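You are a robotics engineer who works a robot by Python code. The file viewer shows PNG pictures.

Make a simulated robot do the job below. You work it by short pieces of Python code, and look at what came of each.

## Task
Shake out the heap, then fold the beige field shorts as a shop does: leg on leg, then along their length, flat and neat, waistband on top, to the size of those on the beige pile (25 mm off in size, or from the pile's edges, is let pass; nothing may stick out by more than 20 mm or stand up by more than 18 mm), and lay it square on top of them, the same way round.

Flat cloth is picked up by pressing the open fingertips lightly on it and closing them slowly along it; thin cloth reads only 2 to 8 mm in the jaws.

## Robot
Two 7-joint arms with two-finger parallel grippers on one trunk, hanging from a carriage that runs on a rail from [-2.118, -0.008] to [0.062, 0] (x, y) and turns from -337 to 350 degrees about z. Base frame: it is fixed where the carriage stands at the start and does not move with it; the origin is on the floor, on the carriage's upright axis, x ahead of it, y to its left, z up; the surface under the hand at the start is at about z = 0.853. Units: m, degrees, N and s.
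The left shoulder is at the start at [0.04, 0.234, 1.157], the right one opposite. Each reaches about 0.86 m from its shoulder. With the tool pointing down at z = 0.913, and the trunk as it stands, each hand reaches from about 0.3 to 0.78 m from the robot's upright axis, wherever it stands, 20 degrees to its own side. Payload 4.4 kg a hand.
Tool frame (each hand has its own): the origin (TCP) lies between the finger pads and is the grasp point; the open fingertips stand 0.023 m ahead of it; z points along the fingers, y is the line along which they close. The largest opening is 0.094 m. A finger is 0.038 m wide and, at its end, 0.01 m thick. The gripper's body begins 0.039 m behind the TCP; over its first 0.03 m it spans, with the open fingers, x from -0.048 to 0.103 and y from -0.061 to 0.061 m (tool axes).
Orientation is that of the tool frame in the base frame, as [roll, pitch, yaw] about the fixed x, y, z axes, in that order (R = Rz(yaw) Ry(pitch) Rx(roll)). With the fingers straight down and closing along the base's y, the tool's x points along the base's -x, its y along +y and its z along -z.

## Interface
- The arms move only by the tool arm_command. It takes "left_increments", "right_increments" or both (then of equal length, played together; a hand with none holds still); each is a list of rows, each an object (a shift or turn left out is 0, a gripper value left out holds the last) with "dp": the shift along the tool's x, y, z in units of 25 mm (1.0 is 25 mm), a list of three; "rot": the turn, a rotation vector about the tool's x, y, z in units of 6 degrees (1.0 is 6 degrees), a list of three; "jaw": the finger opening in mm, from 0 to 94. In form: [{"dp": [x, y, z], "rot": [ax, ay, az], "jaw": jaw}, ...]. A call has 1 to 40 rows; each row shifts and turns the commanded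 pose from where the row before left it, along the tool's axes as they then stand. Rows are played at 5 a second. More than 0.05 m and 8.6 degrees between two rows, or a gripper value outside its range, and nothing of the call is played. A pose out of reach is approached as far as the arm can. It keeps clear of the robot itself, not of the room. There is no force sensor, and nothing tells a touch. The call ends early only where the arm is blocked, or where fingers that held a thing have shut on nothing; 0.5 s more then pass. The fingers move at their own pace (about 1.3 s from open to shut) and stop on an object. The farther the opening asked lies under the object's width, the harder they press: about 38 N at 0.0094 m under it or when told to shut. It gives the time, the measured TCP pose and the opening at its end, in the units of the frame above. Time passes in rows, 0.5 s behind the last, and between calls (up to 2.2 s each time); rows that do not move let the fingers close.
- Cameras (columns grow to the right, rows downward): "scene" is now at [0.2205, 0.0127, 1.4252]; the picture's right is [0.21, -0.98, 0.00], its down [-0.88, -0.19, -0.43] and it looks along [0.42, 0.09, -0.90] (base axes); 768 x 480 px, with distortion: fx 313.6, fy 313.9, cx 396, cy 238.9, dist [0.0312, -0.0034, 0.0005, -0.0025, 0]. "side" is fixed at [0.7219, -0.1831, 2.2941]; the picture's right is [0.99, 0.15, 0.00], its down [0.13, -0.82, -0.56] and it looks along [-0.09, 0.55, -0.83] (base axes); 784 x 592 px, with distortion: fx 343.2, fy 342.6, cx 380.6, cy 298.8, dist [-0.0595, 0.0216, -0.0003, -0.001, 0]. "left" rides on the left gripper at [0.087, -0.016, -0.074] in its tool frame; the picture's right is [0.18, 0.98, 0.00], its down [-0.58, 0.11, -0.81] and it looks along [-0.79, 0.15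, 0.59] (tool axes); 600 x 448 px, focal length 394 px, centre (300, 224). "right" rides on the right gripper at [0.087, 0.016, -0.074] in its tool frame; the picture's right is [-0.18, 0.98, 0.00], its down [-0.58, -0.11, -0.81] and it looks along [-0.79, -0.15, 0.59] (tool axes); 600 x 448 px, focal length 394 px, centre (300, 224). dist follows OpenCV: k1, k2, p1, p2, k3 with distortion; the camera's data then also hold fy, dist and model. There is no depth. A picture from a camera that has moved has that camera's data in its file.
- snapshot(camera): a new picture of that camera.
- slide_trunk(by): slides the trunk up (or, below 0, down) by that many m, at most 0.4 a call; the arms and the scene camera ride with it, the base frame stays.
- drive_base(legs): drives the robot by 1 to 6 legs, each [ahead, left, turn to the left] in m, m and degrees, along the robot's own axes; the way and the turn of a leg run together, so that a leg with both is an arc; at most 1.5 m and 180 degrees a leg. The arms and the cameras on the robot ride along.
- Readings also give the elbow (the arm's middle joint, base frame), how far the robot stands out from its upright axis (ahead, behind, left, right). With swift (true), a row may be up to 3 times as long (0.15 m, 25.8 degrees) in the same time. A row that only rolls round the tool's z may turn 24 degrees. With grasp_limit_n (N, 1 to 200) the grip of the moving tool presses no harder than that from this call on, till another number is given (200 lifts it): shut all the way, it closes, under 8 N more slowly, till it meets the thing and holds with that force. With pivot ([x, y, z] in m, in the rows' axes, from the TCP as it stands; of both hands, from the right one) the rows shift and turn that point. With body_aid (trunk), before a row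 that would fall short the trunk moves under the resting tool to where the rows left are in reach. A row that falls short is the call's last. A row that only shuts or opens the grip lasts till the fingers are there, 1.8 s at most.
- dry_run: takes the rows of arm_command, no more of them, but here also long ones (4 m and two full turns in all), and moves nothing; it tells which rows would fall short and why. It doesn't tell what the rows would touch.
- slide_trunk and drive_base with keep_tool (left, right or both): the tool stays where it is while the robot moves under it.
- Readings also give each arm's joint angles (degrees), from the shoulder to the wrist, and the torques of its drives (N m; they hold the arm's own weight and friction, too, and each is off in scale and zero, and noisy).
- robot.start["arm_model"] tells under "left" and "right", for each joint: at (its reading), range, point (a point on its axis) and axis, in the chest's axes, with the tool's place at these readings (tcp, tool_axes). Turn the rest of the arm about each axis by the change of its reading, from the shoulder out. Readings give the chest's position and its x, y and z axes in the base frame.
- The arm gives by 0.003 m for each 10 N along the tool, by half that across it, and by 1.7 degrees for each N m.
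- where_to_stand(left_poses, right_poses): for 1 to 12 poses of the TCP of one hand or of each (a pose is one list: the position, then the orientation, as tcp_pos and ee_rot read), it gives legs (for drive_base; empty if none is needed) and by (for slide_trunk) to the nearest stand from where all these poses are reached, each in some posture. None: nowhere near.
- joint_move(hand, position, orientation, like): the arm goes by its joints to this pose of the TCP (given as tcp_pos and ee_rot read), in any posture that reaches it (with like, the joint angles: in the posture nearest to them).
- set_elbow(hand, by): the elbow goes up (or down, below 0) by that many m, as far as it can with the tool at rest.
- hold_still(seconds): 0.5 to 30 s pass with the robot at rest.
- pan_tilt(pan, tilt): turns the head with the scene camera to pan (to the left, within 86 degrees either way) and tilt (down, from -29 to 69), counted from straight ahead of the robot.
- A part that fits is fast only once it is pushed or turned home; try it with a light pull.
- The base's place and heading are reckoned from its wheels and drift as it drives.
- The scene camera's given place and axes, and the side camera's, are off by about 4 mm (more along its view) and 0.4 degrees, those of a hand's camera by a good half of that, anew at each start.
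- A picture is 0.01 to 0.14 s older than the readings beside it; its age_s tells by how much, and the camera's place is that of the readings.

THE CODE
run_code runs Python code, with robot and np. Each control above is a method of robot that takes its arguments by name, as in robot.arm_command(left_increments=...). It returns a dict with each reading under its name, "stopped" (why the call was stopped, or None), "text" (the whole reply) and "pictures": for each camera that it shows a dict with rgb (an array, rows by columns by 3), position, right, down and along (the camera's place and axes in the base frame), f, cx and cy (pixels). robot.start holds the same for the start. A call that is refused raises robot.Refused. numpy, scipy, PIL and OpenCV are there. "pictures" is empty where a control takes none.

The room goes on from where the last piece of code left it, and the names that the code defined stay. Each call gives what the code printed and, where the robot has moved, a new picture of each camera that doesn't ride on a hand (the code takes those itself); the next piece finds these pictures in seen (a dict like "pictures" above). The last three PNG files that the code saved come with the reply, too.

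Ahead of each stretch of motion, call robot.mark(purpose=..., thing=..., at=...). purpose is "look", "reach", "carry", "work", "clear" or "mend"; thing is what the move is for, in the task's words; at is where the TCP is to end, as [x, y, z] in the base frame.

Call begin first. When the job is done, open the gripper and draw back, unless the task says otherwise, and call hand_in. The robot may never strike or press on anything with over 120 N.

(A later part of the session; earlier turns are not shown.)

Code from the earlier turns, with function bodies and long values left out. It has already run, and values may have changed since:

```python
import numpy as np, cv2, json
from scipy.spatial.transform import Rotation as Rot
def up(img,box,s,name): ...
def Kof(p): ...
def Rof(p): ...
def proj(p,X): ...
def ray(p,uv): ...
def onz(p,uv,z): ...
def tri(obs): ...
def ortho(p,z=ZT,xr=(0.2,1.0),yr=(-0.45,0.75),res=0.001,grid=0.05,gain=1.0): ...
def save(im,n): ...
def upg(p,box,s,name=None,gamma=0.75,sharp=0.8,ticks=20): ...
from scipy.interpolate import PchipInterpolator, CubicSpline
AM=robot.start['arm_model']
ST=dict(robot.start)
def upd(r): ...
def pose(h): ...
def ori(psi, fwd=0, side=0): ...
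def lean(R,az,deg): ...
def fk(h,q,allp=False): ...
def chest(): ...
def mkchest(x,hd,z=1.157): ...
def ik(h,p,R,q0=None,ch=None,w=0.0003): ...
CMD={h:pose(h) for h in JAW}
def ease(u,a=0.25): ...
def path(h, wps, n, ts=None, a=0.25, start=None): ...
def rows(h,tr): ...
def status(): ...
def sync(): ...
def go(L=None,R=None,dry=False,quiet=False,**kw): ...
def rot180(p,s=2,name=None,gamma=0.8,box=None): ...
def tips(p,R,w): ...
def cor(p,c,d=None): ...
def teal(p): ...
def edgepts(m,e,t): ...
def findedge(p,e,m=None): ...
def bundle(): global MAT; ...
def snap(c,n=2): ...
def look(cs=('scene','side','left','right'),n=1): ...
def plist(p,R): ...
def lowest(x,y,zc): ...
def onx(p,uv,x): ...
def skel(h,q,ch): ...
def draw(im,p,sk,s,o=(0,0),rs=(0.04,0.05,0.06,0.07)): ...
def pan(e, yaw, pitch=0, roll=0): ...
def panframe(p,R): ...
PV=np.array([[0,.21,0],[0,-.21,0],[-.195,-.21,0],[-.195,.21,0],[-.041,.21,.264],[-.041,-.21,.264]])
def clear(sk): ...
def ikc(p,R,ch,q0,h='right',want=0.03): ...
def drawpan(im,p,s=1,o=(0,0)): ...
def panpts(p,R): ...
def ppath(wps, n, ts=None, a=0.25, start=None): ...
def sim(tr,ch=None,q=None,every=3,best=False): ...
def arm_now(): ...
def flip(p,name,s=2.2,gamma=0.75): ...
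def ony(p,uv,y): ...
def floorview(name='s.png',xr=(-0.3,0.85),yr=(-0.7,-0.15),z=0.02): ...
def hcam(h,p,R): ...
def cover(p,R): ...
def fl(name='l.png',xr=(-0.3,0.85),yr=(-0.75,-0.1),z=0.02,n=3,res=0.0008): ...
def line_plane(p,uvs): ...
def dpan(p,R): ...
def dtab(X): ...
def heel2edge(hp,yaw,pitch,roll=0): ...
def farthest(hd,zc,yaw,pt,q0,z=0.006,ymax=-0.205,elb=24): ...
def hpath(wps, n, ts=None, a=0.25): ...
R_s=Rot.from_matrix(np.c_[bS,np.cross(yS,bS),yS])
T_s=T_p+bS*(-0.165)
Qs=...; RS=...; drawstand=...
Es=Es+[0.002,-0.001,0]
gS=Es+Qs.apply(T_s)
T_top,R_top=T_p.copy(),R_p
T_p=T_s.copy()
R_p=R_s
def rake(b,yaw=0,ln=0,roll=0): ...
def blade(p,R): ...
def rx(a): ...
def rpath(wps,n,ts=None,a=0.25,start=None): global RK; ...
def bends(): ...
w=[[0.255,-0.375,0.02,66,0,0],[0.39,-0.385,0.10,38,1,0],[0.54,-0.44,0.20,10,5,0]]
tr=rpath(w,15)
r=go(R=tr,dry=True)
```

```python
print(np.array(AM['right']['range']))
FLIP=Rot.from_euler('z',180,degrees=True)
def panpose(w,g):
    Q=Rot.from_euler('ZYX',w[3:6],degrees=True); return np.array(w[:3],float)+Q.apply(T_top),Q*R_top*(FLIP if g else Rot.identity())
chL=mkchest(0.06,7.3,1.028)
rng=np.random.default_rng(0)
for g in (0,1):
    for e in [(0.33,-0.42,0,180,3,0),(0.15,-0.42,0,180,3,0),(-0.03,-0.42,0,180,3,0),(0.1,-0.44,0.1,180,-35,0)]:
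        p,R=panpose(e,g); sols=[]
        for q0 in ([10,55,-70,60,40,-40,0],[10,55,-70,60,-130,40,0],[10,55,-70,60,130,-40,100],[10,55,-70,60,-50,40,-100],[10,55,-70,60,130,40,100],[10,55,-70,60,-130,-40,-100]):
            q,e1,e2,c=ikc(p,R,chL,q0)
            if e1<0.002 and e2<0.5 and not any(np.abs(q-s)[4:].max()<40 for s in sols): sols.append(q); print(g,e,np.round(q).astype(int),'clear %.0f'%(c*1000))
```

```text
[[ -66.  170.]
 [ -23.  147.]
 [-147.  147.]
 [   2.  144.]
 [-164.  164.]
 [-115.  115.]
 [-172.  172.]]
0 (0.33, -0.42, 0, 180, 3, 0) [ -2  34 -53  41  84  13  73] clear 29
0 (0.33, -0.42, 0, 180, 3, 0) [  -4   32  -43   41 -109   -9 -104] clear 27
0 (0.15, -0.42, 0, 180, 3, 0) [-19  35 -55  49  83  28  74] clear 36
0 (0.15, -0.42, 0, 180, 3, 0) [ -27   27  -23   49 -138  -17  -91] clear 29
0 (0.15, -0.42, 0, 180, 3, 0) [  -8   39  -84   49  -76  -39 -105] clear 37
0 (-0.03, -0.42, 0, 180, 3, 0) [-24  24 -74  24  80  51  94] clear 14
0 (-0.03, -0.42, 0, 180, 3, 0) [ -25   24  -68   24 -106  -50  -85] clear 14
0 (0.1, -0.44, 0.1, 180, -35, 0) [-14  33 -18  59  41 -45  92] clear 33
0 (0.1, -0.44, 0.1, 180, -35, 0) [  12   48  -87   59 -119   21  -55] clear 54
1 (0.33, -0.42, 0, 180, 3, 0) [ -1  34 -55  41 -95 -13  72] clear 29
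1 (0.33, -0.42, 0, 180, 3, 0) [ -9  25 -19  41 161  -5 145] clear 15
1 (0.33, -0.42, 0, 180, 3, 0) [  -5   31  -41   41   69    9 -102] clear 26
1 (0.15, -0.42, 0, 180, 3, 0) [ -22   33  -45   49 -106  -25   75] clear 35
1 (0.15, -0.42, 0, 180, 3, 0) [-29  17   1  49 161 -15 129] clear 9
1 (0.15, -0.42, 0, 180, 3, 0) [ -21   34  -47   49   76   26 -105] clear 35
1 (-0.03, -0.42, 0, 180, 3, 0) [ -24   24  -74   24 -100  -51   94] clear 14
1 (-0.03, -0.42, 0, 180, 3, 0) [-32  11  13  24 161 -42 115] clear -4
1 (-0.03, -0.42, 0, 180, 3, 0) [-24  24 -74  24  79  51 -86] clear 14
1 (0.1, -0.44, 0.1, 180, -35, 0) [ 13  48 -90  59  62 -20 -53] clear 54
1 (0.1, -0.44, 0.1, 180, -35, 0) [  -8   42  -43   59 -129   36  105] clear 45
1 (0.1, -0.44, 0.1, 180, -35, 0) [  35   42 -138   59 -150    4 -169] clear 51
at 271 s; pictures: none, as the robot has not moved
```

```python
def pseq(W,n,g):
    W=np.array([list(w)+[0]*(6-len(w)) for w in W],float)
    ts=np.r_[0,np.cumsum(np.maximum(np.maximum(np.linalg.norm(np.diff(W[:,:3],axis=0),axis=1)/0.05,np.linalg.norm(np.diff(W[:,3:],axis=0),axis=1)/8.6),1e-3))]
    return [(*panpose(w,g),w) for w in PchipInterpolator(ts/ts[-1],W)(np.linspace(0,1,n))]
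def dpan2(w):
    Q=Rot.from_euler('ZYX',w[3:6],degrees=True); return dpan(np.array(w[:3])+Q.apply(T_p),Q*R_p)
def sim2(seq,ch,q,every=3,best=False):
    for i,(p,R,w) in enumerate(seq):
        if best: q,e1,e2,c=ikc(p,R,ch,q)
        else: q,e1,e2=ik('right',p,R,q,ch); c=clear(skel('right',q,ch))
        if i%every==0 or i==len(seq)-1: print(np.round(w[:3],2),np.round(w[3:5]).astype(int),np.round(q).astype(int),'err %.0f %.1f clr %.0f'%(e1*1000,e2,c*1000),'stand %.3f'%dpan2(w)[0],'elb',np.round(skel('right',q,ch)[3],2))
    return q
chL=mkchest(0.06,-2,1.026)
q=sim2(pseq([(0.315,-0.425,0,180,3),(-0.05,-0.425,0,180,3)],13,1),chL,[5,38,-70,41,-75,-18,60],best=False)
print('tilt'); q=sim2(pseq([(-0.05,-0.425,0,180,3),(-0.04,-0.43,0.07,180,-18),(0.0,-0.44,0.14,180,-38)],13,1),chL,q)
chH=mkchest(0.06,-2,1.30)
print('up'); q=sim2(pseq([(0.0,-0.44,0.414,180,-38),(0.15,-0.50,0.55,180,-38),(0.33,-0.52,0.80,180,-38),(0.42,-0.50,1.03,180,-38),(0.48,-0.25,1.05,180,-38),(0.52,0.05,1.02,180,-38)],40,1),chH,q)
print('dump'); q=sim2(pseq([(0.52,0.05,1.02,180,-38),(0.52,0.05,0.90,180,0),(0.58,0.05,0.90,180,55)],13,1),chH,q)
```

```text
[ 0.32 -0.42  0.  ] [180   3] [ 10  34 -75  40 -86 -14  72] err 0 0.0 clr 32 stand 0.023 elb [ 0.15 -0.42  0.7 ]
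[ 0.22 -0.42  0.  ] [180   3] [  0  38 -71  49 -84 -21  66] err 0 0.0 clr 38 stand 0.023 elb [ 0.09 -0.44  0.71]
[ 0.13 -0.42  0.  ] [180   3] [-10  39 -68  51 -92 -27  70] err 0 0.0 clr 40 stand 0.023 elb [ 0.04 -0.45  0.72]
[ 0.04 -0.42  0.  ] [180   3] [-17  37 -69  46 -99 -36  78] err 0 0.0 clr 39 stand 0.000 elb [ 0.   -0.43  0.72]
[-0.05 -0.42  0.  ] [180   3] [ -22   31  -71   32 -108  -45   89] err 0 0.0 clr 31 stand 0.000 elb [-0.03 -0.4   0.71]
tilt
[-0.05 -0.42  0.  ] [180   3] [ -22   31  -71   32 -108  -45   89] err 0 0.0 clr 31 stand 0.000 elb [-0.03 -0.4   0.71]
[-0.05 -0.43  0.03] [180  -7] [-22  44 -69  60 -81 -29  61] err 0 0.0 clr 54 stand 0.000 elb [-0.01 -0.47  0.75]
[-0.04 -0.43  0.07] [180 -18] [-19  50 -65  72 -36 -19  17] err 0 0.0 clr 64 stand 0.000 elb [ 0.01 -0.5   0.77]
[-0.03 -0.43  0.1 ] [180 -28] [-13  52 -61  77  18 -24 -36] err 0 0.0 clr 66 stand 0.000 elb [ 0.04 -0.51  0.78]
[ 0.   -0.44  0.14] [180 -38] [ -6  50 -56  74  45 -39 -63] err 0 0.0 clr 61 stand 0.030 elb [ 0.07 -0.5   0.76]
up
[ 0.   -0.44  0.41] [180 -38] [ -6  50 -56  74  45 -39 -63] err 0 0.0 clr 156 stand 0.002 elb [ 0.07 -0.5   1.04]
[ 0.08 -0.48  0.48] [180 -38] [ -4  54 -46  80  52 -51 -72] err 0 0.0 clr 187 stand 0.038 elb [ 0.09 -0.53  1.06]
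[ 0.15 -0.5   0.55] [180 -38] [  2  59 -43  84  58 -60 -74] err 0 0.0 clr 212 stand 0.061 elb [ 0.11 -0.55  1.09]
[ 0.21 -0.51  0.62] [180 -38] [ 12  62 -42  87  63 -71 -75] err 0 0.0 clr 240 stand 0.067 elb [ 0.14 -0.56  1.12]
[ 0.27 -0.52  0.71] [180 -38] [ 24  63 -43  88  67 -82 -76] err 0 0.0 clr 284 stand 0.074 elb [ 0.18 -0.56  1.14]
[ 0.33 -0.52  0.79] [180 -38] [ 39  63 -45  86  71 -93 -77] err 0 0.0 clr 342 stand 0.077 elb [ 0.22 -0.56  1.16]
[ 0.37 -0.52  0.9 ] [180 -38] [  59   62  -54   83   77 -103  -76] err 0 0.0 clr 368 stand 0.074 elb [ 0.26 -0.56  1.21]
[ 0.4  -0.51  1.01] [180 -38] [  84   59  -72   75   85 -108  -76] err 0 0.0 clr 382 stand 0.072 elb [ 0.3  -0.55  1.28]
[ 0.43 -0.48  1.04] [180 -38] [  93   53  -83   70   90 -107  -75] err 0 0.0 clr 382 stand 0.072 elb [ 0.33 -0.53  1.32]
[ 0.46 -0.37  1.05] [180 -38] [  96   44  -86   72   95 -106  -63] err 0 0.0 clr 382 stand 0.072 elb [ 0.37 -0.49  1.33]
[ 0.48 -0.25  1.05] [180 -38] [  99   32  -92   71  101 -101  -53] err 0 0.0 clr 382 stand 0.076 elb [ 0.41 -0.42  1.35]
[ 0.5  -0.15  1.05] [180 -38] [100  20 -95  63 104 -99 -48] err 0 0.0 clr 382 stand 0.073 elb [ 0.45 -0.34  1.36]
[ 0.51 -0.05  1.04] [180 -38] [ 103    4 -106   49  114  -93  -49] err 0 0.0 clr 382 stand 0.063 elb [ 0.46 -0.24  1.38]
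[0.52 0.05 1.02] [180 -38] [  96  -21  -95   11  102 -100  -60] err 1 0.3 clr 382 stand 0.046 elb [ 0.43 -0.08  1.33]
dump
[0.52 0.05 1.02] [180 -38] [  95  -21  -92   11   98 -100  -60] err 1 0.3 clr 382 stand 0.046 elb [ 0.43 -0.08  1.33]
[0.52 0.05 0.92] [180 -15] [ 93   6 -91  82  78 -86 -15] err 0 0.0 clr 382 stand 0.021 elb [ 0.47 -0.25  1.32]
[0.52 0.05 0.9 ] [180   8] [ 93   8 -95 113  53 -94  13] err 0 0.0 clr 377 stand 0.046 elb [ 0.47 -0.27  1.32]
[0.54 0.05 0.9 ] [180  32] [  97   -2 -110  128   35 -110   38] err 0 0.0 clr 308 stand 0.046 elb [ 0.46 -0.21  1.34]
[0.58 0.05 0.9 ] [180  55] [ 106  -21 -133  128   33 -113   67] err 22 9.6 clr 217 stand 0.046 elb [ 0.43 -0.09  1.37]
at 271 s; pictures: none, as the robot has not moved
```

```python
chM=mkchest(0.06,7.3,1.228)
q0=[93,20,-95,100,60,-90,0]
for end in (-12,348):
    print('to',end); q=sim2(pseq([(0.46,-0.30,0.90,180,0),(0.55,-0.15,0.90,(180+end)/2,0),(0.625,0.0,0.86,end,0)],16,1),chM,q0)
print(gS,RS.as_euler('xyz',degrees=True),Es,Qs.as_euler('ZYX',degrees=True))
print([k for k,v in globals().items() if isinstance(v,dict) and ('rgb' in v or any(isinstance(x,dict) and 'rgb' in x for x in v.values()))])
```

```text
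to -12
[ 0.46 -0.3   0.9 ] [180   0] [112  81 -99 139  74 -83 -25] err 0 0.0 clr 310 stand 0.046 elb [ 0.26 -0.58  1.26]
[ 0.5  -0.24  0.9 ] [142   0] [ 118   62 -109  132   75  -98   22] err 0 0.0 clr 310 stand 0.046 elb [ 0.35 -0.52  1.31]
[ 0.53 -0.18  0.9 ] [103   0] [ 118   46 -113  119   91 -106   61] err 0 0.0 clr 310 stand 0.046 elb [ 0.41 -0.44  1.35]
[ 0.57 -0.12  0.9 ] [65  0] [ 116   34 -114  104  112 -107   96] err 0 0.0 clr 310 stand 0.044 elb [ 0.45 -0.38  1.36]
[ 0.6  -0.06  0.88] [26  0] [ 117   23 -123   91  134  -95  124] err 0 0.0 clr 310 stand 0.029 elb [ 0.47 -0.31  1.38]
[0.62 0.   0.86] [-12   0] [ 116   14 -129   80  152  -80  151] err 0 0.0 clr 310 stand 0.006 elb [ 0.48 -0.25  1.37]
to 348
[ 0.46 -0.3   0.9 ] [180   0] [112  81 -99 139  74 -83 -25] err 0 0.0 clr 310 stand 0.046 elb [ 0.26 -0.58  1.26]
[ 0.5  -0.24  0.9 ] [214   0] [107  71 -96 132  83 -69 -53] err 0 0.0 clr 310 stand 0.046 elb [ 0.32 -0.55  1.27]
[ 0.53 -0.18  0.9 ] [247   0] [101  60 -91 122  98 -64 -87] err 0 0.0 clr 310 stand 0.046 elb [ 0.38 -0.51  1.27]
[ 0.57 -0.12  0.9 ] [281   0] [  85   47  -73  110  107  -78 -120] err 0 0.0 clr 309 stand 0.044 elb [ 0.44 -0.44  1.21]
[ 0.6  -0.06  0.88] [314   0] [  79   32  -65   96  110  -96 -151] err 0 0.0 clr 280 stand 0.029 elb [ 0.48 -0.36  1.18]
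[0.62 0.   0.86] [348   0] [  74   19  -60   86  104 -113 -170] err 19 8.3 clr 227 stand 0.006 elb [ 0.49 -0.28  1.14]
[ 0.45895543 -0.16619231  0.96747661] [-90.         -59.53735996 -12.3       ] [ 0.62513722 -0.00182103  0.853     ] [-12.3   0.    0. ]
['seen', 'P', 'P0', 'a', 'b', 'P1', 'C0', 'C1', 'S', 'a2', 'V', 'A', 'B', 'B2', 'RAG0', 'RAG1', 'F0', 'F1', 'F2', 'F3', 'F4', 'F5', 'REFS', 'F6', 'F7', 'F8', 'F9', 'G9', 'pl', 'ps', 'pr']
at 271 s; pictures: none, as the robot has not moved
```

```python
YS=8.
Es2=np.array([0.615,0.02,0.853]); Qs2=Rot.from_euler('z',YS,degrees=True)
gS2=Es2+Qs2.apply(T_s); RS2=Qs2*R_s
print(gS2)
chM=mkchest(0.06,7.3,1.228)
p0,R0_=CMD['right']; st=(p0+[0,0,0.2],R0_,0)
Rmid=rx(50)*RS*Rot.from_euler('z',-10,degrees=True)
UPW=[((0.56,-0.50,1.02),ori(-90,0,10),0),((0.58,-0.50,1.27),ori(-95,-3,12),0),((0.56,-0.42,1.29),Rmid,0),((0.525,-0.27,1.16),Rot.from_euler('z',12,degrees=True)*rx(22)*RS,0),(gS2+[0,-0.003,0.03],RS2,0)]
tr=path('right',UPW,38,start=st)
q=sim(tr,ch=chM,every=2)
print('top grip'); 
sim2(pseq([(0.46,-0.30,0.90,180,0),(0.55,-0.15,0.90,94,0),(*Es2,YS,0)],10,1),chM,q0);
trL=path('left',[((0.53,-0.08,1.06),ori(-215,-25,4),94),((0.52,0.33,1.10),ori(-150,0,0),94)],20); go(L=trL,dry=True);
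```

```text
[ 0.51616619 -0.19181639  0.96747661]
0 [  28   77  -62   97 -109   55  -70] err 0 0.0 arm clear 207 stand clear 0.064 low 0.402 elbow [ 0.24 -0.58  1.14]
2 [  29   79  -61   98 -108   56  -70] err 0 0.0 arm clear 217 stand clear 0.067 low 0.418 elbow [ 0.24 -0.58  1.15]
4 [  30   81  -58  100 -106   59  -70] err 0 0.0 arm clear 240 stand clear 0.073 low 0.450 elbow [ 0.23 -0.58  1.16]
6 [  33   83  -55  101 -103   63  -70] err 0 0.0 arm clear 276 stand clear 0.082 low 0.499 elbow [ 0.23 -0.59  1.18]
8 [ 36  86 -50 102 -99  69 -69] err 0 0.0 arm clear 308 stand clear 0.091 low 0.566 elbow [ 0.22 -0.59  1.2 ]
10 [ 41  87 -43 102 -96  80 -67] err 0 0.0 arm clear 309 stand clear 0.093 low 0.647 elbow [ 0.22 -0.59  1.21]
12 [ 50  83 -32 100 -95  97 -67] err 0 0.0 arm clear 309 stand clear 0.090 low 0.745 elbow [ 0.24 -0.59  1.21]
14 [ 68  76 -34  93 -97 113 -67] err 0 0.0 arm clear 309 stand clear 0.084 low 0.833 elbow [ 0.28 -0.57  1.21]
16 [ 90  77 -55  89 -91 112 -65] err 0 0.0 arm clear 310 stand clear 0.077 low 0.863 elbow [ 0.28 -0.57  1.25]
18 [ 91  76 -55  85 -81 113 -55] err 0 0.0 arm clear 310 stand clear 0.080 low 0.856 elbow [ 0.29 -0.57  1.25]
20 [ 88  77 -51  86 -71 110 -43] err 0 0.0 arm clear 310 stand clear 0.089 low 0.864 elbow [ 0.29 -0.57  1.24]
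22 [ 80  78 -44  89 -62 104 -30] err 0 0.0 arm clear 310 stand clear 0.062 low 0.887 elbow [ 0.28 -0.57  1.23]
24 [ 71  80 -41  96 -51  92 -25] err 0 0.0 arm clear 310 stand clear 0.057 low 0.911 elbow [ 0.26 -0.58  1.22]
26 [ 61  84 -46 107 -40  72 -30] err 0 0.0 arm clear 310 stand clear 0.051 low 0.905 elbow [ 0.24 -0.59  1.22]
28 [ 52  83 -51 113 -31  58 -42] err 0 0.0 arm clear 308 stand clear 0.047 low 0.901 elbow [ 0.24 -0.58  1.2 ]
30 [ 45  78 -55 113 -23  53 -56] err 0 0.0 arm clear 265 stand clear 0.042 low 0.896 elbow [ 0.26 -0.57  1.17]
32 [ 41  73 -59 109 -18  53 -67] err 0 0.0 arm clear 200 stand clear 0.036 low 0.890 elbow [ 0.28 -0.56  1.14]
34 [ 39  69 -61 106 -15  56 -75] err 0 0.0 arm clear 157 stand clear 0.032 low 0.886 elbow [ 0.28 -0.55  1.11]
36 [ 38  67 -61 103 -14  57 -78] err 0 0.0 arm clear 136 stand clear 0.029 low 0.883 elbow [ 0.29 -0.54  1.1 ]
37 [ 37  66 -62 103 -14  57 -78] err 0 0.0 arm clear 133 stand clear 0.029 low 0.883 elbow [ 0.29 -0.54  1.1 ]
top grip
[ 0.46 -0.3   0.9 ] [180   0] [112  81 -99 139  74 -83 -25] err 0 0.0 clr 310 stand 0.046 elb [ 0.26 -0.58  1.26]
[ 0.52 -0.2   0.9 ] [123   0] [ 117   52 -110  124   82 -103   42] err 0 0.0 clr 310 stand 0.046 elb [ 0.39 -0.47  1.33]
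[ 0.57 -0.1   0.89] [65  0] [ 111   32 -109  101  110 -110   97] err 0 0.0 clr 310 stand 0.039 elb [ 0.46 -0.36  1.34]
[0.62 0.02 0.85] [8 0] [ 111   13 -120   79  141  -89  141] err 0 0.0 clr 310 stand 0.000 elb [ 0.49 -0.24  1.34]
left 20 rows; max step mm 43.3 deg 7.1
every row is in reach
at 271 s; pictures: scene, side
```

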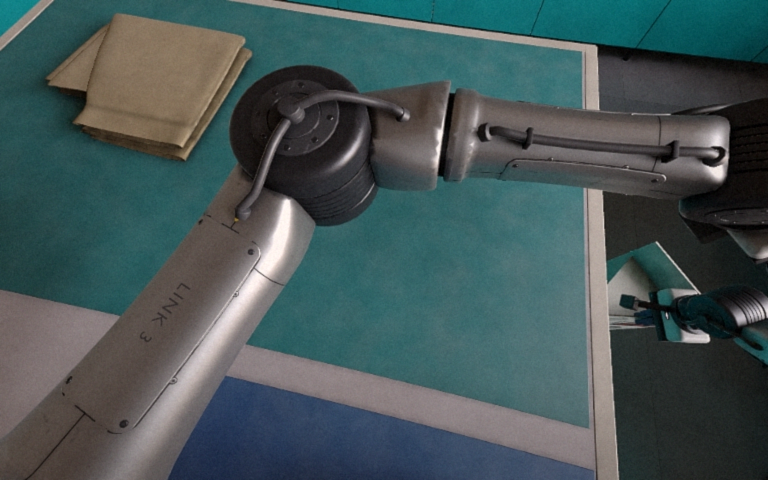

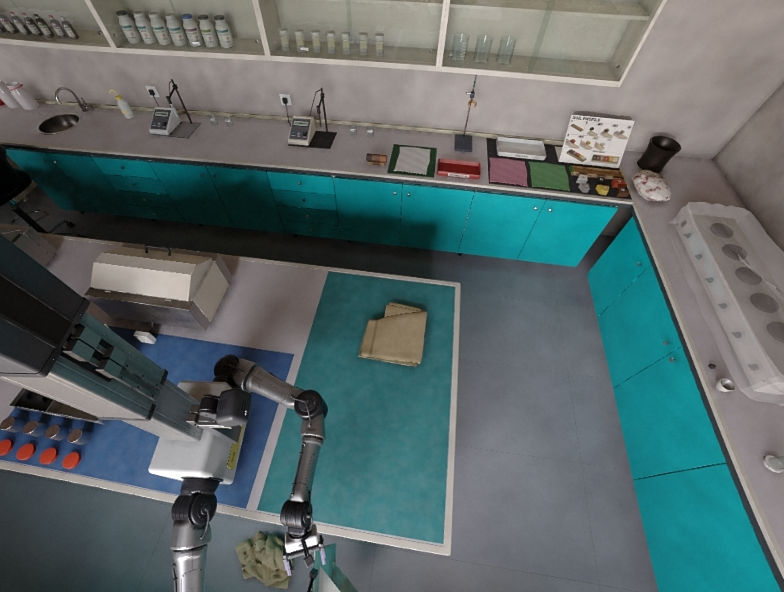

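```python
robot.mark(purpose='mend',thing='card stand used to fetch the shorts',at=[0.52,0.33,1.30])
go(L=trL,quiet=True)
upd(robot.slide_trunk(by=0.2)); sync(); status()
tr=path('right',UPW,40); r=go(R=tr,dry=True)
```

```text
left [0.5229 0.33   1.2967] err [0. 0. 0.] mm 0.0 deg; grip 0.093 q [119.4, 47.0, -94.3, 95.3, 112.0, -105.3, -107.2] tq [20.46, -3.6, 7.38, -2.45, 0.19, -0.14, 0.13] elbow [0.276, 0.52, 1.363]
right [ 0.5082 -0.4662  0.8026] err [0. 0. 0.] mm 0.0 deg; grip 0.0028 q [30.2, 77.7, -64.8, 97.2, -109.1, 53.5, -69.8] tq [10.92, 13.55, 8.37, 3.45, -0.1, 0.05, -0.15] elbow [0.241, -0.575, 1.142]
t 278.8 chest [0.0587, 0.0003, 1.2283] [0.0608, 0.0018, 7.3] stopped None
right 40 rows; max step mm 48.6 deg 6.5
every row is in reach
at 279 s; pictures: scene, side
```

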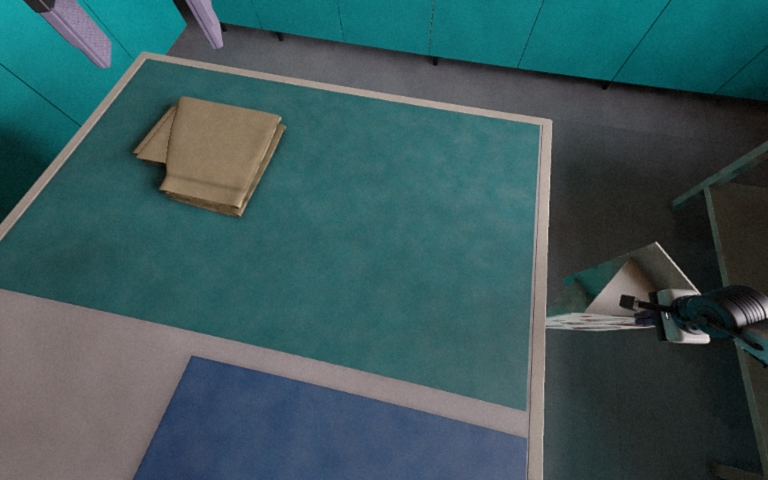

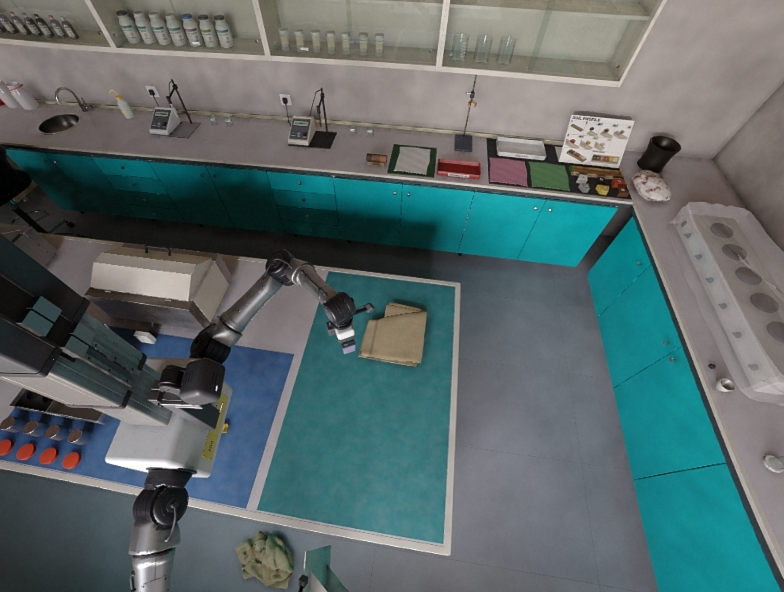

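```python
UPW=[((0.56,-0.50,1.02),ori(-90,0,10),0),((0.58,-0.50,1.265),ori(-95,-3,12),0),((0.56,-0.43,1.30),Rmid,0),((0.525,-0.28,1.18),Rot.from_euler('z',12,degrees=True)*rx(22)*RS,0),(gS2+[0,-0.003,0.04],RS2,0)]
tr=path('right',UPW,40); r=go(R=tr,dry=True); print(min(dpan(p,R)[0] for p,R,_ in tr))
if 'every row' in r['text']:
    robot.mark(purpose='mend',thing='card stand used to fetch the shorts',at=[float(v) for v in gS2])
    go(R=tr); arm_now()
    p=snap('scene',2); e,Q=panframe(*pose('right')); save(drawstand(p,e,Q,(250,60,700,460),2),'a.png')
    p=snap('side',2); save(drawstand(p,e,Q,(260,400,440,580),5),'b.png')
```

```text
right 40 rows; max step mm 47.5 deg 6.6
every row is in reach
0.038999999999999924
left [0.5228 0.3299 1.2976] err [-0.1 -0.1  0.9] mm 0.0 deg; grip 0.093 q [119.6, 47.0, -94.4, 95.1, 112.1, -105.4, -107.3] tq [19.48, -3.02, 7.45, -1.97, 0.14, -0.15, 0.12] elbow [0.276, 0.52, 1.363]
right [ 0.5165 -0.1945  1.0072] err [ 0.3  0.3 -0.3] mm 0.3 deg; grip 0.0028 q [35.9, 66.6, -58.1, 103.9, -15.0, 57.3, -75.5] tq [12.75, 8.58, 8.96, 6.33, 1.63, 0.57, -0.22] elbow [0.287, -0.542, 1.097]
t 287.3 chest [0.0588, 0.0001, 1.2271] [0.0608, 0.0018, 7.3] stopped None
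arm clear 141 mm; stand clear 0.037 low 0.8906; edge [0.6145 0.0171 0.8916] [ 8.2  0.1 -0.3] trunk gap 224 mm
at 287 s; pictures: scene, side, a.png, b.png
```

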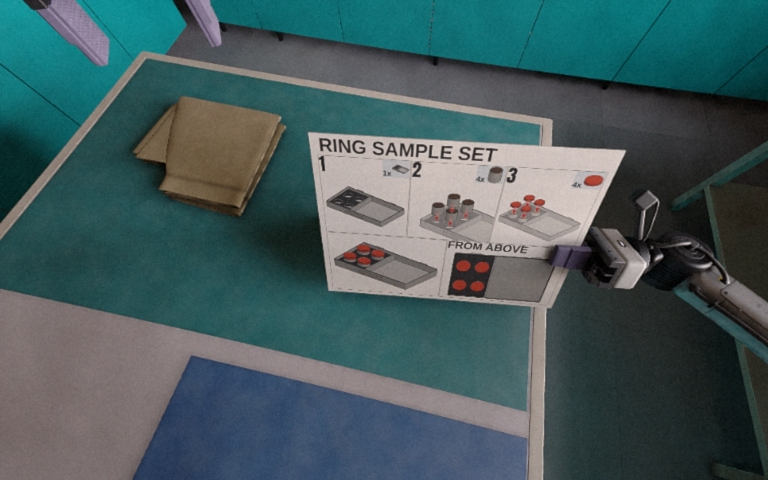

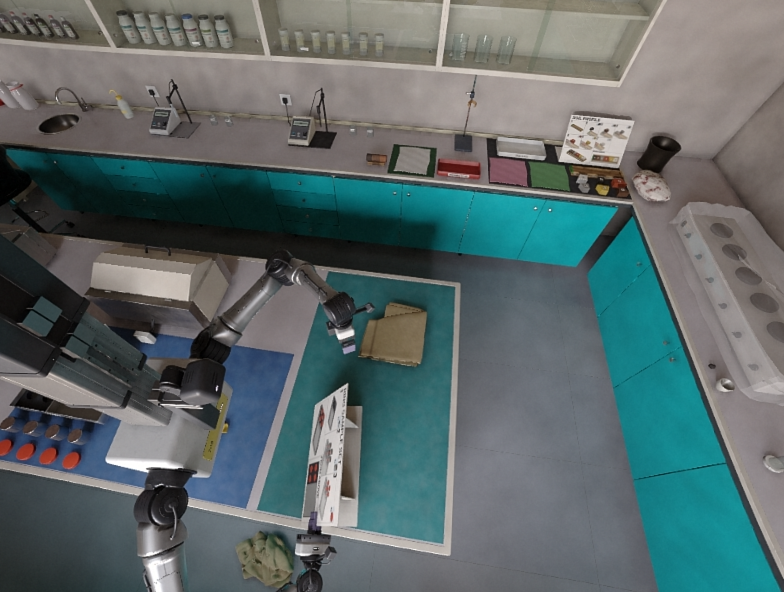

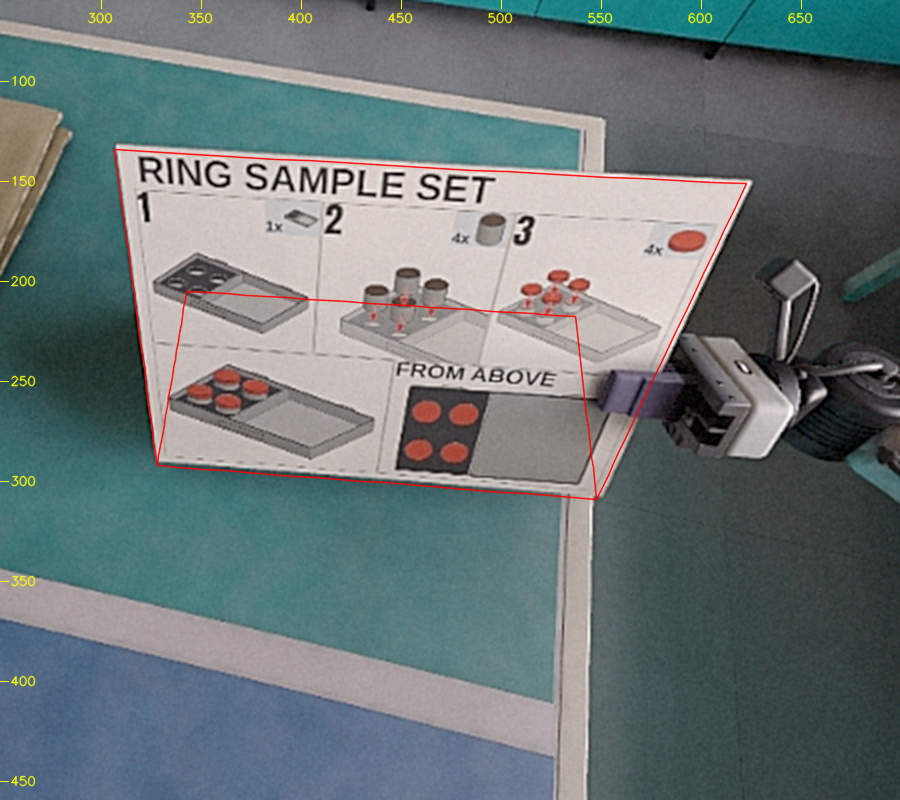

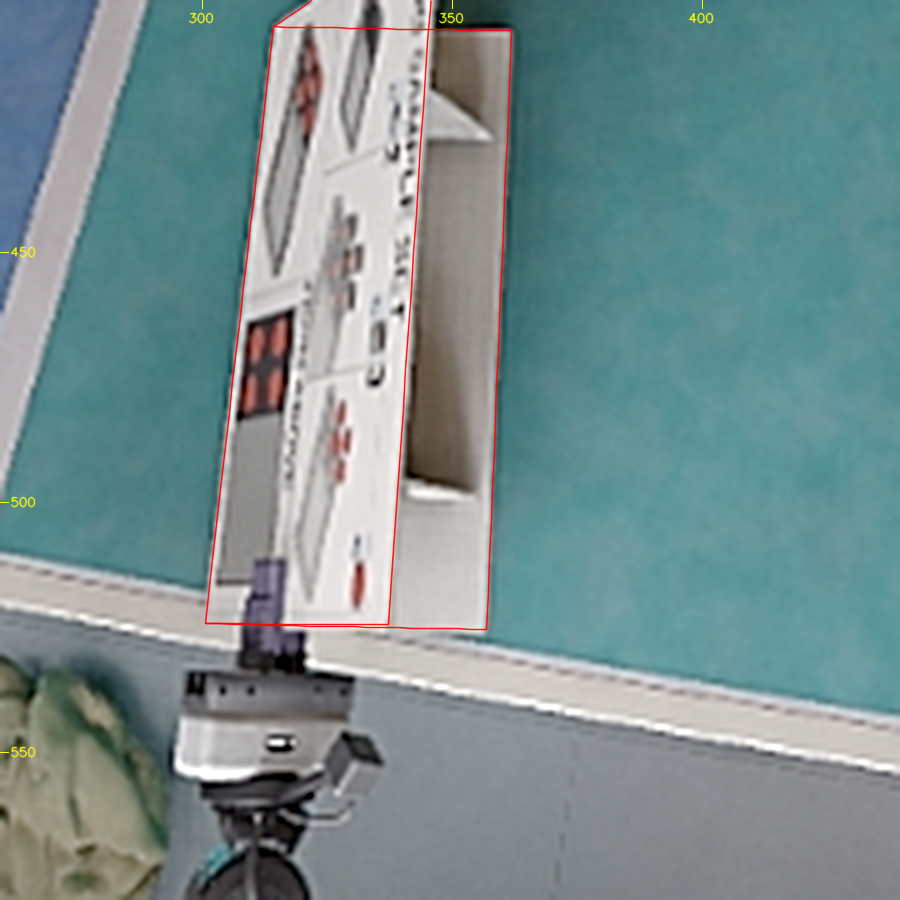

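```python
Es2=np.array([0.612,0.04,0.853]); gS2=Es2+Qs2.apply(T_s)
tr=path('right',[(gS2+[0,0,0.0008],RS2,0)],7)
robot.mark(purpose='mend',thing='card stand used to fetch the shorts',at=[float(v) for v in gS2])
go(R=tr)
tr=[(CMD['right'][0],RS2,40)]
go(R=tr,quiet=True)
zb=RS2.apply([0,0,1])
tr=path('right',[(gS2-0.07*zb+[0,0,0.004],RS2,40),((0.52,-0.36,1.03),RS2,40)],8)
go(R=tr)
p=snap('scene',3); save(drawstand(p,Es2,Qs2,(250,60,700,460),2),'a.png')
p2=snap('side',3); save(drawstand(p2,Es2,Qs2,(260,370,440,550),5),'b.png')
```

```text
left [0.5228 0.3299 1.2976] err [-0.1 -0.1  0.9] mm 0.0 deg; grip 0.093 q [119.7, 47.0, -94.4, 95.1, 112.1, -105.4, -107.3] tq [20.06, -3.16, 8.25, -1.96, 0.11, -0.15, 0.16] elbow [0.276, 0.52, 1.363]
right [ 0.5142 -0.1714  0.9682] err [ 1.   0.4 -0.1] mm 0.1 deg; grip 0.0028 q [33.6, 61.9, -59.3, 101.1, -17.1, 55.9, -78.5] tq [13.18, 8.24, 8.15, 6.6, 1.34, 0.46, -0.11] elbow [0.294, -0.526, 1.069]
t 289.0 chest [0.0588, 0.0001, 1.2271] [0.0608, 0.0018, 7.3] stopped None
left [0.5229 0.33   1.2976] err [0.  0.  0.9] mm 0.0 deg; grip 0.093 q [119.5, 47.1, -94.4, 95.3, 112.1, -105.3, -107.3] tq [19.99, -3.72, 7.37, -1.77, 0.11, -0.2, 0.15] elbow [0.276, 0.52, 1.364]
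right [ 0.5217 -0.3595  1.031 ] err [1.7 0.5 1. ] mm 0.1 deg; grip 0.0398 q [31.8, 78.0, -53.3, 88.7, -7.4, 82.2, -80.6] tq [10.53, 12.88, 8.13, 3.0, 1.03, 0.46, -0.19] elbow [0.246, -0.576, 1.152]
t 292.2 chest [0.059, 0.0001, 1.2288] [0.0608, 0.0018, 7.3] stopped None
at 292 s; pictures: scene, side, a.png, b.png
```

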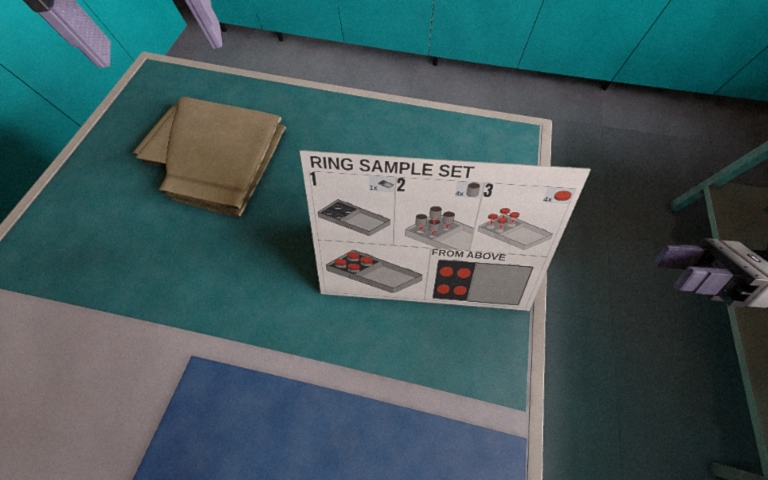

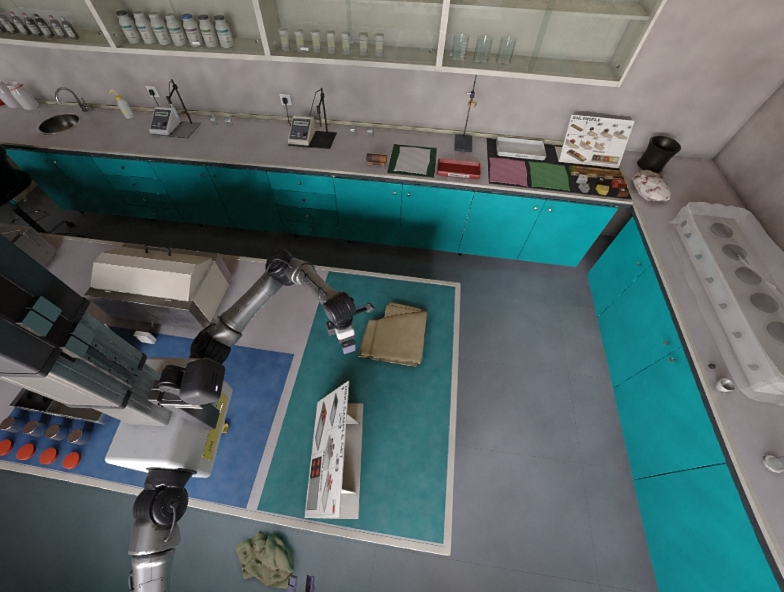

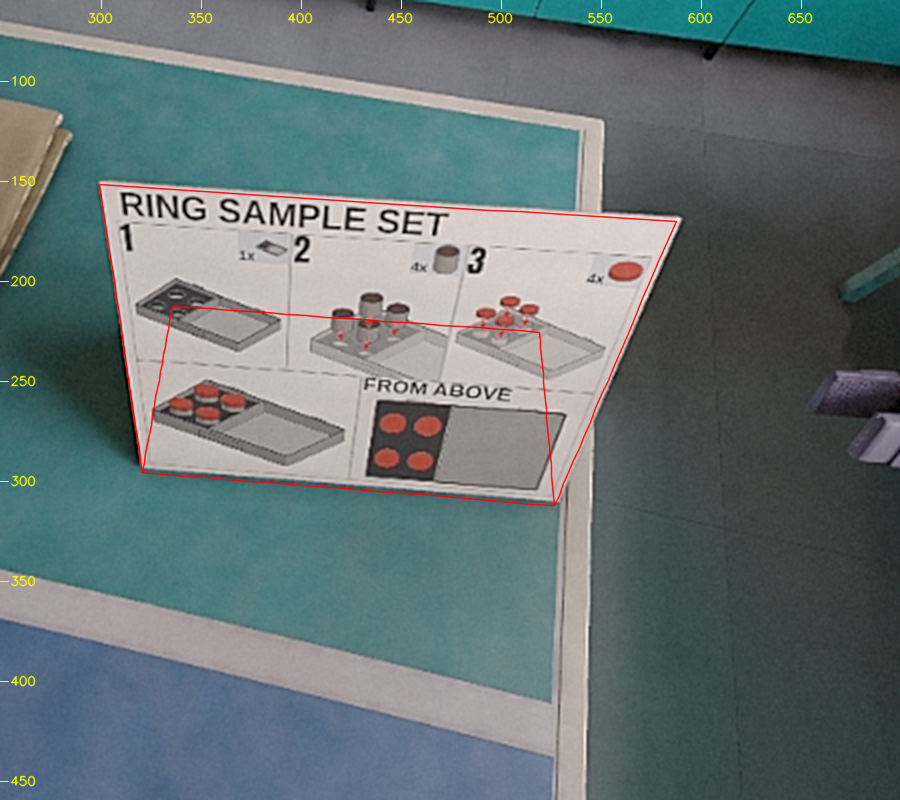

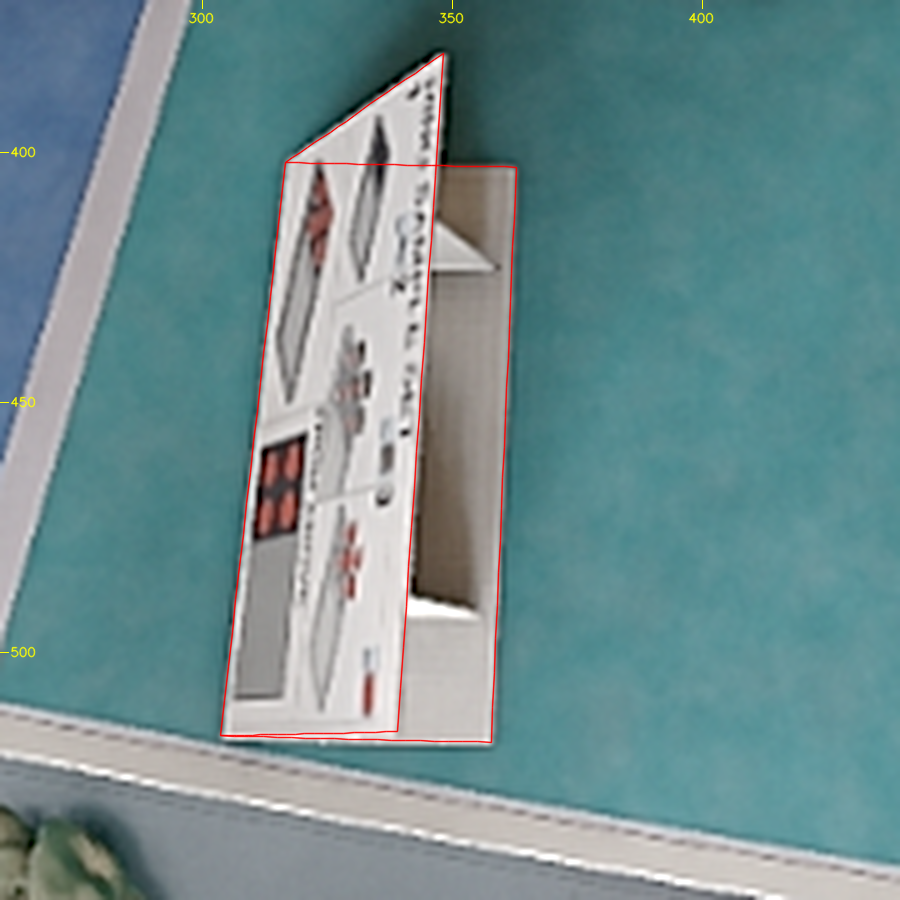

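```python
ch=chest(); qn=np.array(ST['right_joint angles'])
gT,RT=panpose([*Es2,YS,0,0],1); zt=RT.apply([0,0,1])
qg,e1,e2=ik('right',gT,RT,[111,13,-120,79,141,-89,141],ch); print('grip',np.round(qg),e1,e2)
qp,e1,e2=ik('right',gT-0.06*zt,RT,qg,ch); print('pre',np.round(qp),e1,e2)
SV=Qs2.apply(PV)+Es2
u,v=np.meshgrid(np.linspace(0,1,15),np.linspace(0,1,15)); SP=(SV[2]+np.outer(u.ravel(),SV[3]-SV[2])+np.outer(v.ravel(),SV[5]-SV[2]))
def handpts(p,R):
    return p+R.apply([[0,0.03,0.023],[0,-0.03,0.023],[0.10,0,-0.07],[-0.048,0.06,-0.04],[-0.048,-0.06,-0.04],[0.05,0.06,-0.04],[0.05,-0.06,-0.04],[0,0,-0.16]])
def jsim(qa,qb,n=12):
    for s in np.linspace(0,1,n):
        q=qa+(qb-qa)*s; T,Rt=fk('right',q); p=ch[1]@T+ch[0]; R=Rot.from_matrix(ch[1]@Rt); H=handpts(p,R)
        print('%.2f'%s,np.round(p,2),'z dir',np.round(R.apply([0,0,1]),2),'to stand %.3f'%np.linalg.norm(H[:,None]-SP[None],axis=2).min(),'elbow',np.round(skel('right',q,ch)[3],2))
for wp,yw in [((0.60,-0.33,1.20),50),((0.58,-0.40,1.17),70)]:
    _,Rw=panpose([0,0,0,yw,-10,0],1)
    qa,e1,e2=ik('right',wp,Rw,[115,60,-115,90,120,-100,90],ch); print(wp,np.round(qa),e1,e2); jsim(qn,qa,9)
```

```text
grip [ 109.   11. -118.   77.  140.  -90.  142.] 3.979158090989724e-09 0.0
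pre [ 111.    9. -116.   66.  142.  -99.  139.] 2.8779866585490412e-08 0.0
(0.6, -0.33, 1.2) [ 124.   54. -119.   94.  106. -108.   82.] 4.8969981723936546e-08 0.0
0.00 [ 0.52 -0.36  1.03] z dir [-0.14  0.99  0.  ] to stand 0.151 elbow [ 0.25 -0.58  1.15]
0.12 [ 0.61 -0.33  1.06] z dir [0.26 0.96 0.1 ] to stand 0.131 elbow [ 0.27 -0.57  1.15]
0.25 [ 0.69 -0.32  1.09] z dir [0.59 0.8  0.1 ] to stand 0.153 elbow [ 0.3  -0.55  1.15]
0.38 [ 0.75 -0.32  1.1 ] z dir [ 0.8   0.6  -0.04] to stand 0.143 elbow [ 0.32 -0.54  1.17]
0.50 [ 0.78 -0.31  1.1 ] z dir [ 0.86  0.4  -0.31] to stand 0.140 elbow [ 0.35 -0.53  1.19]
0.62 [ 0.77 -0.31  1.1 ] z dir [ 0.76  0.24 -0.61] to stand 0.150 elbow [ 0.37 -0.52  1.22]
0.75 [ 0.73 -0.31  1.11] z dir [ 0.5   0.08 -0.86] to stand 0.104 elbow [ 0.38 -0.51  1.26]
0.88 [ 0.67 -0.32  1.14] z dir [ 0.15 -0.09 -0.98] to stand 0.092 elbow [ 0.38 -0.49  1.31]
1.00 [ 0.6  -0.33  1.2 ] z dir [-0.23 -0.27 -0.94] to stand 0.122 elbow [ 0.38 -0.48  1.35]
(0.58, -0.4, 1.17) [ 128.   64. -125.  101.   95. -105.   58.] 3.9177684404354054e-08 0.0
0.00 [ 0.52 -0.36  1.03] z dir [-0.14  0.99  0.  ] to stand 0.151 elbow [ 0.25 -0.58  1.15]
0.12 [ 0.61 -0.33  1.06] z dir [0.24 0.97 0.07] to stand 0.131 elbow [ 0.27 -0.57  1.16]
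0.25 [ 0.68 -0.33  1.09] z dir [0.56 0.82 0.06] to stand 0.154 elbow [ 0.29 -0.56  1.17]
0.38 [ 0.73 -0.33  1.11] z dir [ 0.79  0.61 -0.06] to stand 0.159 elbow [ 0.31 -0.56  1.18]
0.50 [ 0.75 -0.34  1.11] z dir [ 0.88  0.39 -0.29] to stand 0.147 elbow [ 0.32 -0.55  1.2 ]
0.62 [ 0.75 -0.35  1.1 ] z dir [ 0.81  0.18 -0.56] to stand 0.152 elbow [ 0.33 -0.54  1.23]
0.75 [ 0.71 -0.37  1.11] z dir [ 0.59 -0.01 -0.81] to stand 0.162 elbow [ 0.34 -0.54  1.26]
0.88 [ 0.65 -0.38  1.13] z dir [ 0.26 -0.18 -0.95] to stand 0.146 elbow [ 0.34 -0.53  1.3 ]
1.00 [ 0.58 -0.4   1.17] z dir [-0.12 -0.33 -0.94] to stand 0.165 elbow [ 0.33 -0.53  1.33]
at 292 s; pictures: none, as the robot has not moved
```

```python
wp=np.array([0.58,-0.40,1.18]); _,Rw=panpose([0,0,0,70,-10,0],1)
robot.mark(purpose='mend',thing='card stand used to fetch the shorts',at=[float(v) for v in gT])
pl_=plist(wp,Rw)
upd(robot.joint_move(hand='right',position=pl_[:3],orientation=pl_[3:],like=[128,64,-125,101,95,-105,58])); sync(); status()
_,Rw2=panpose([0,0,0,25,-3,0],1)
tr=path('right',[((0.61,-0.12,1.20),Rw2,45),(gT-0.055*zt,RT,45)],16); r=go(R=tr,dry=True)
print(min(np.linalg.norm(handpts(p,R)[:,None]-SP[None],axis=2).min() for p,R,_ in tr))
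```

```text
left [0.5228 0.3299 1.2976] err [0. 0. 0.] mm 0.0 deg; grip 0.093 q [119.7, 47.0, -94.5, 95.2, 112.1, -105.3, -107.3] tq [19.33, -2.74, 8.06, -1.85, 0.11, -0.18, 0.13] elbow [0.276, 0.52, 1.363]
right [ 0.5802 -0.4     1.1803] err [0. 0. 0.] mm 0.0 deg; grip 0.0398 q [129.6, 63.8, -125.4, 100.8, 95.4, -105.5, 57.8] tq [13.48, -9.84, 8.37, -1.89, -0.23, -0.07, -0.23] elbow [0.327, -0.528, 1.334]
t 297.3 chest [0.0589, 0.0001, 1.2279] [0.0608, 0.0018, 7.3] stopped None
right 16 rows; max step mm 37.6 deg 6.0
every row is in reach
0.037582128041621844
at 297 s; pictures: scene, side
```

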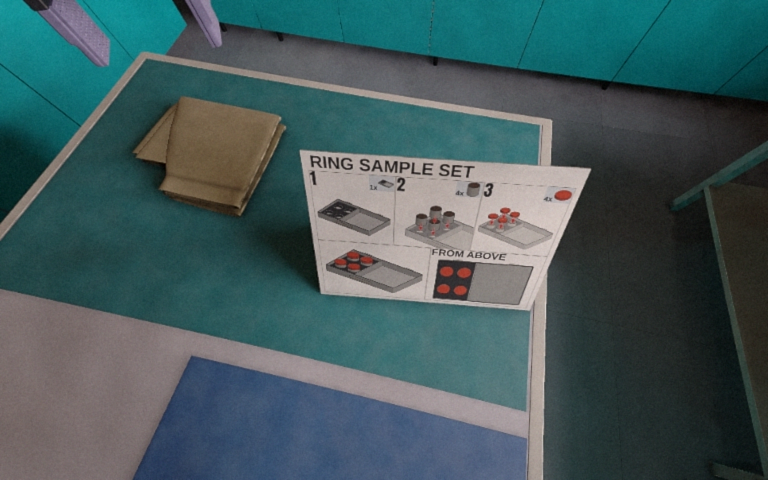

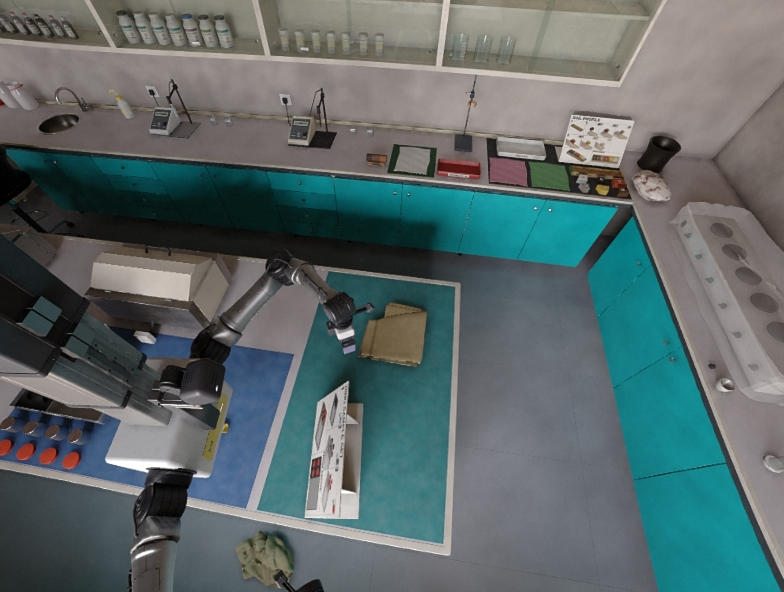

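```python
go(R=tr)
p=snap('right',2); save(drawstand(p,Es2,Qs2,(0,0,600,448),2),'a.png')
```

```text
left [0.5229 0.33   1.2976] err [0.1 0.1 0. ] mm 0.0 deg; grip 0.093 q [119.7, 47.0, -94.5, 95.2, 112.2, -105.3, -107.3] tq [19.61, -3.07, 7.14, -1.81, 0.11, -0.02, 0.18] elbow [0.276, 0.52, 1.363]
right [0.5966 0.0371 1.157 ] err [ 0.1  0.2 -0.1] mm 0.4 deg; grip 0.0458 q [111.8, 8.3, -118.5, 67.1, 143.5, -97.7, 138.1] tq [20.59, -0.18, 6.78, -4.3, 0.29, 0.0, -0.18] elbow [0.483, -0.207, 1.353]
t 300.8 chest [0.0589, 0.0001, 1.2278] [0.0608, 0.0018, 7.3] stopped None
at 301 s; pictures: scene, side, a.png
```

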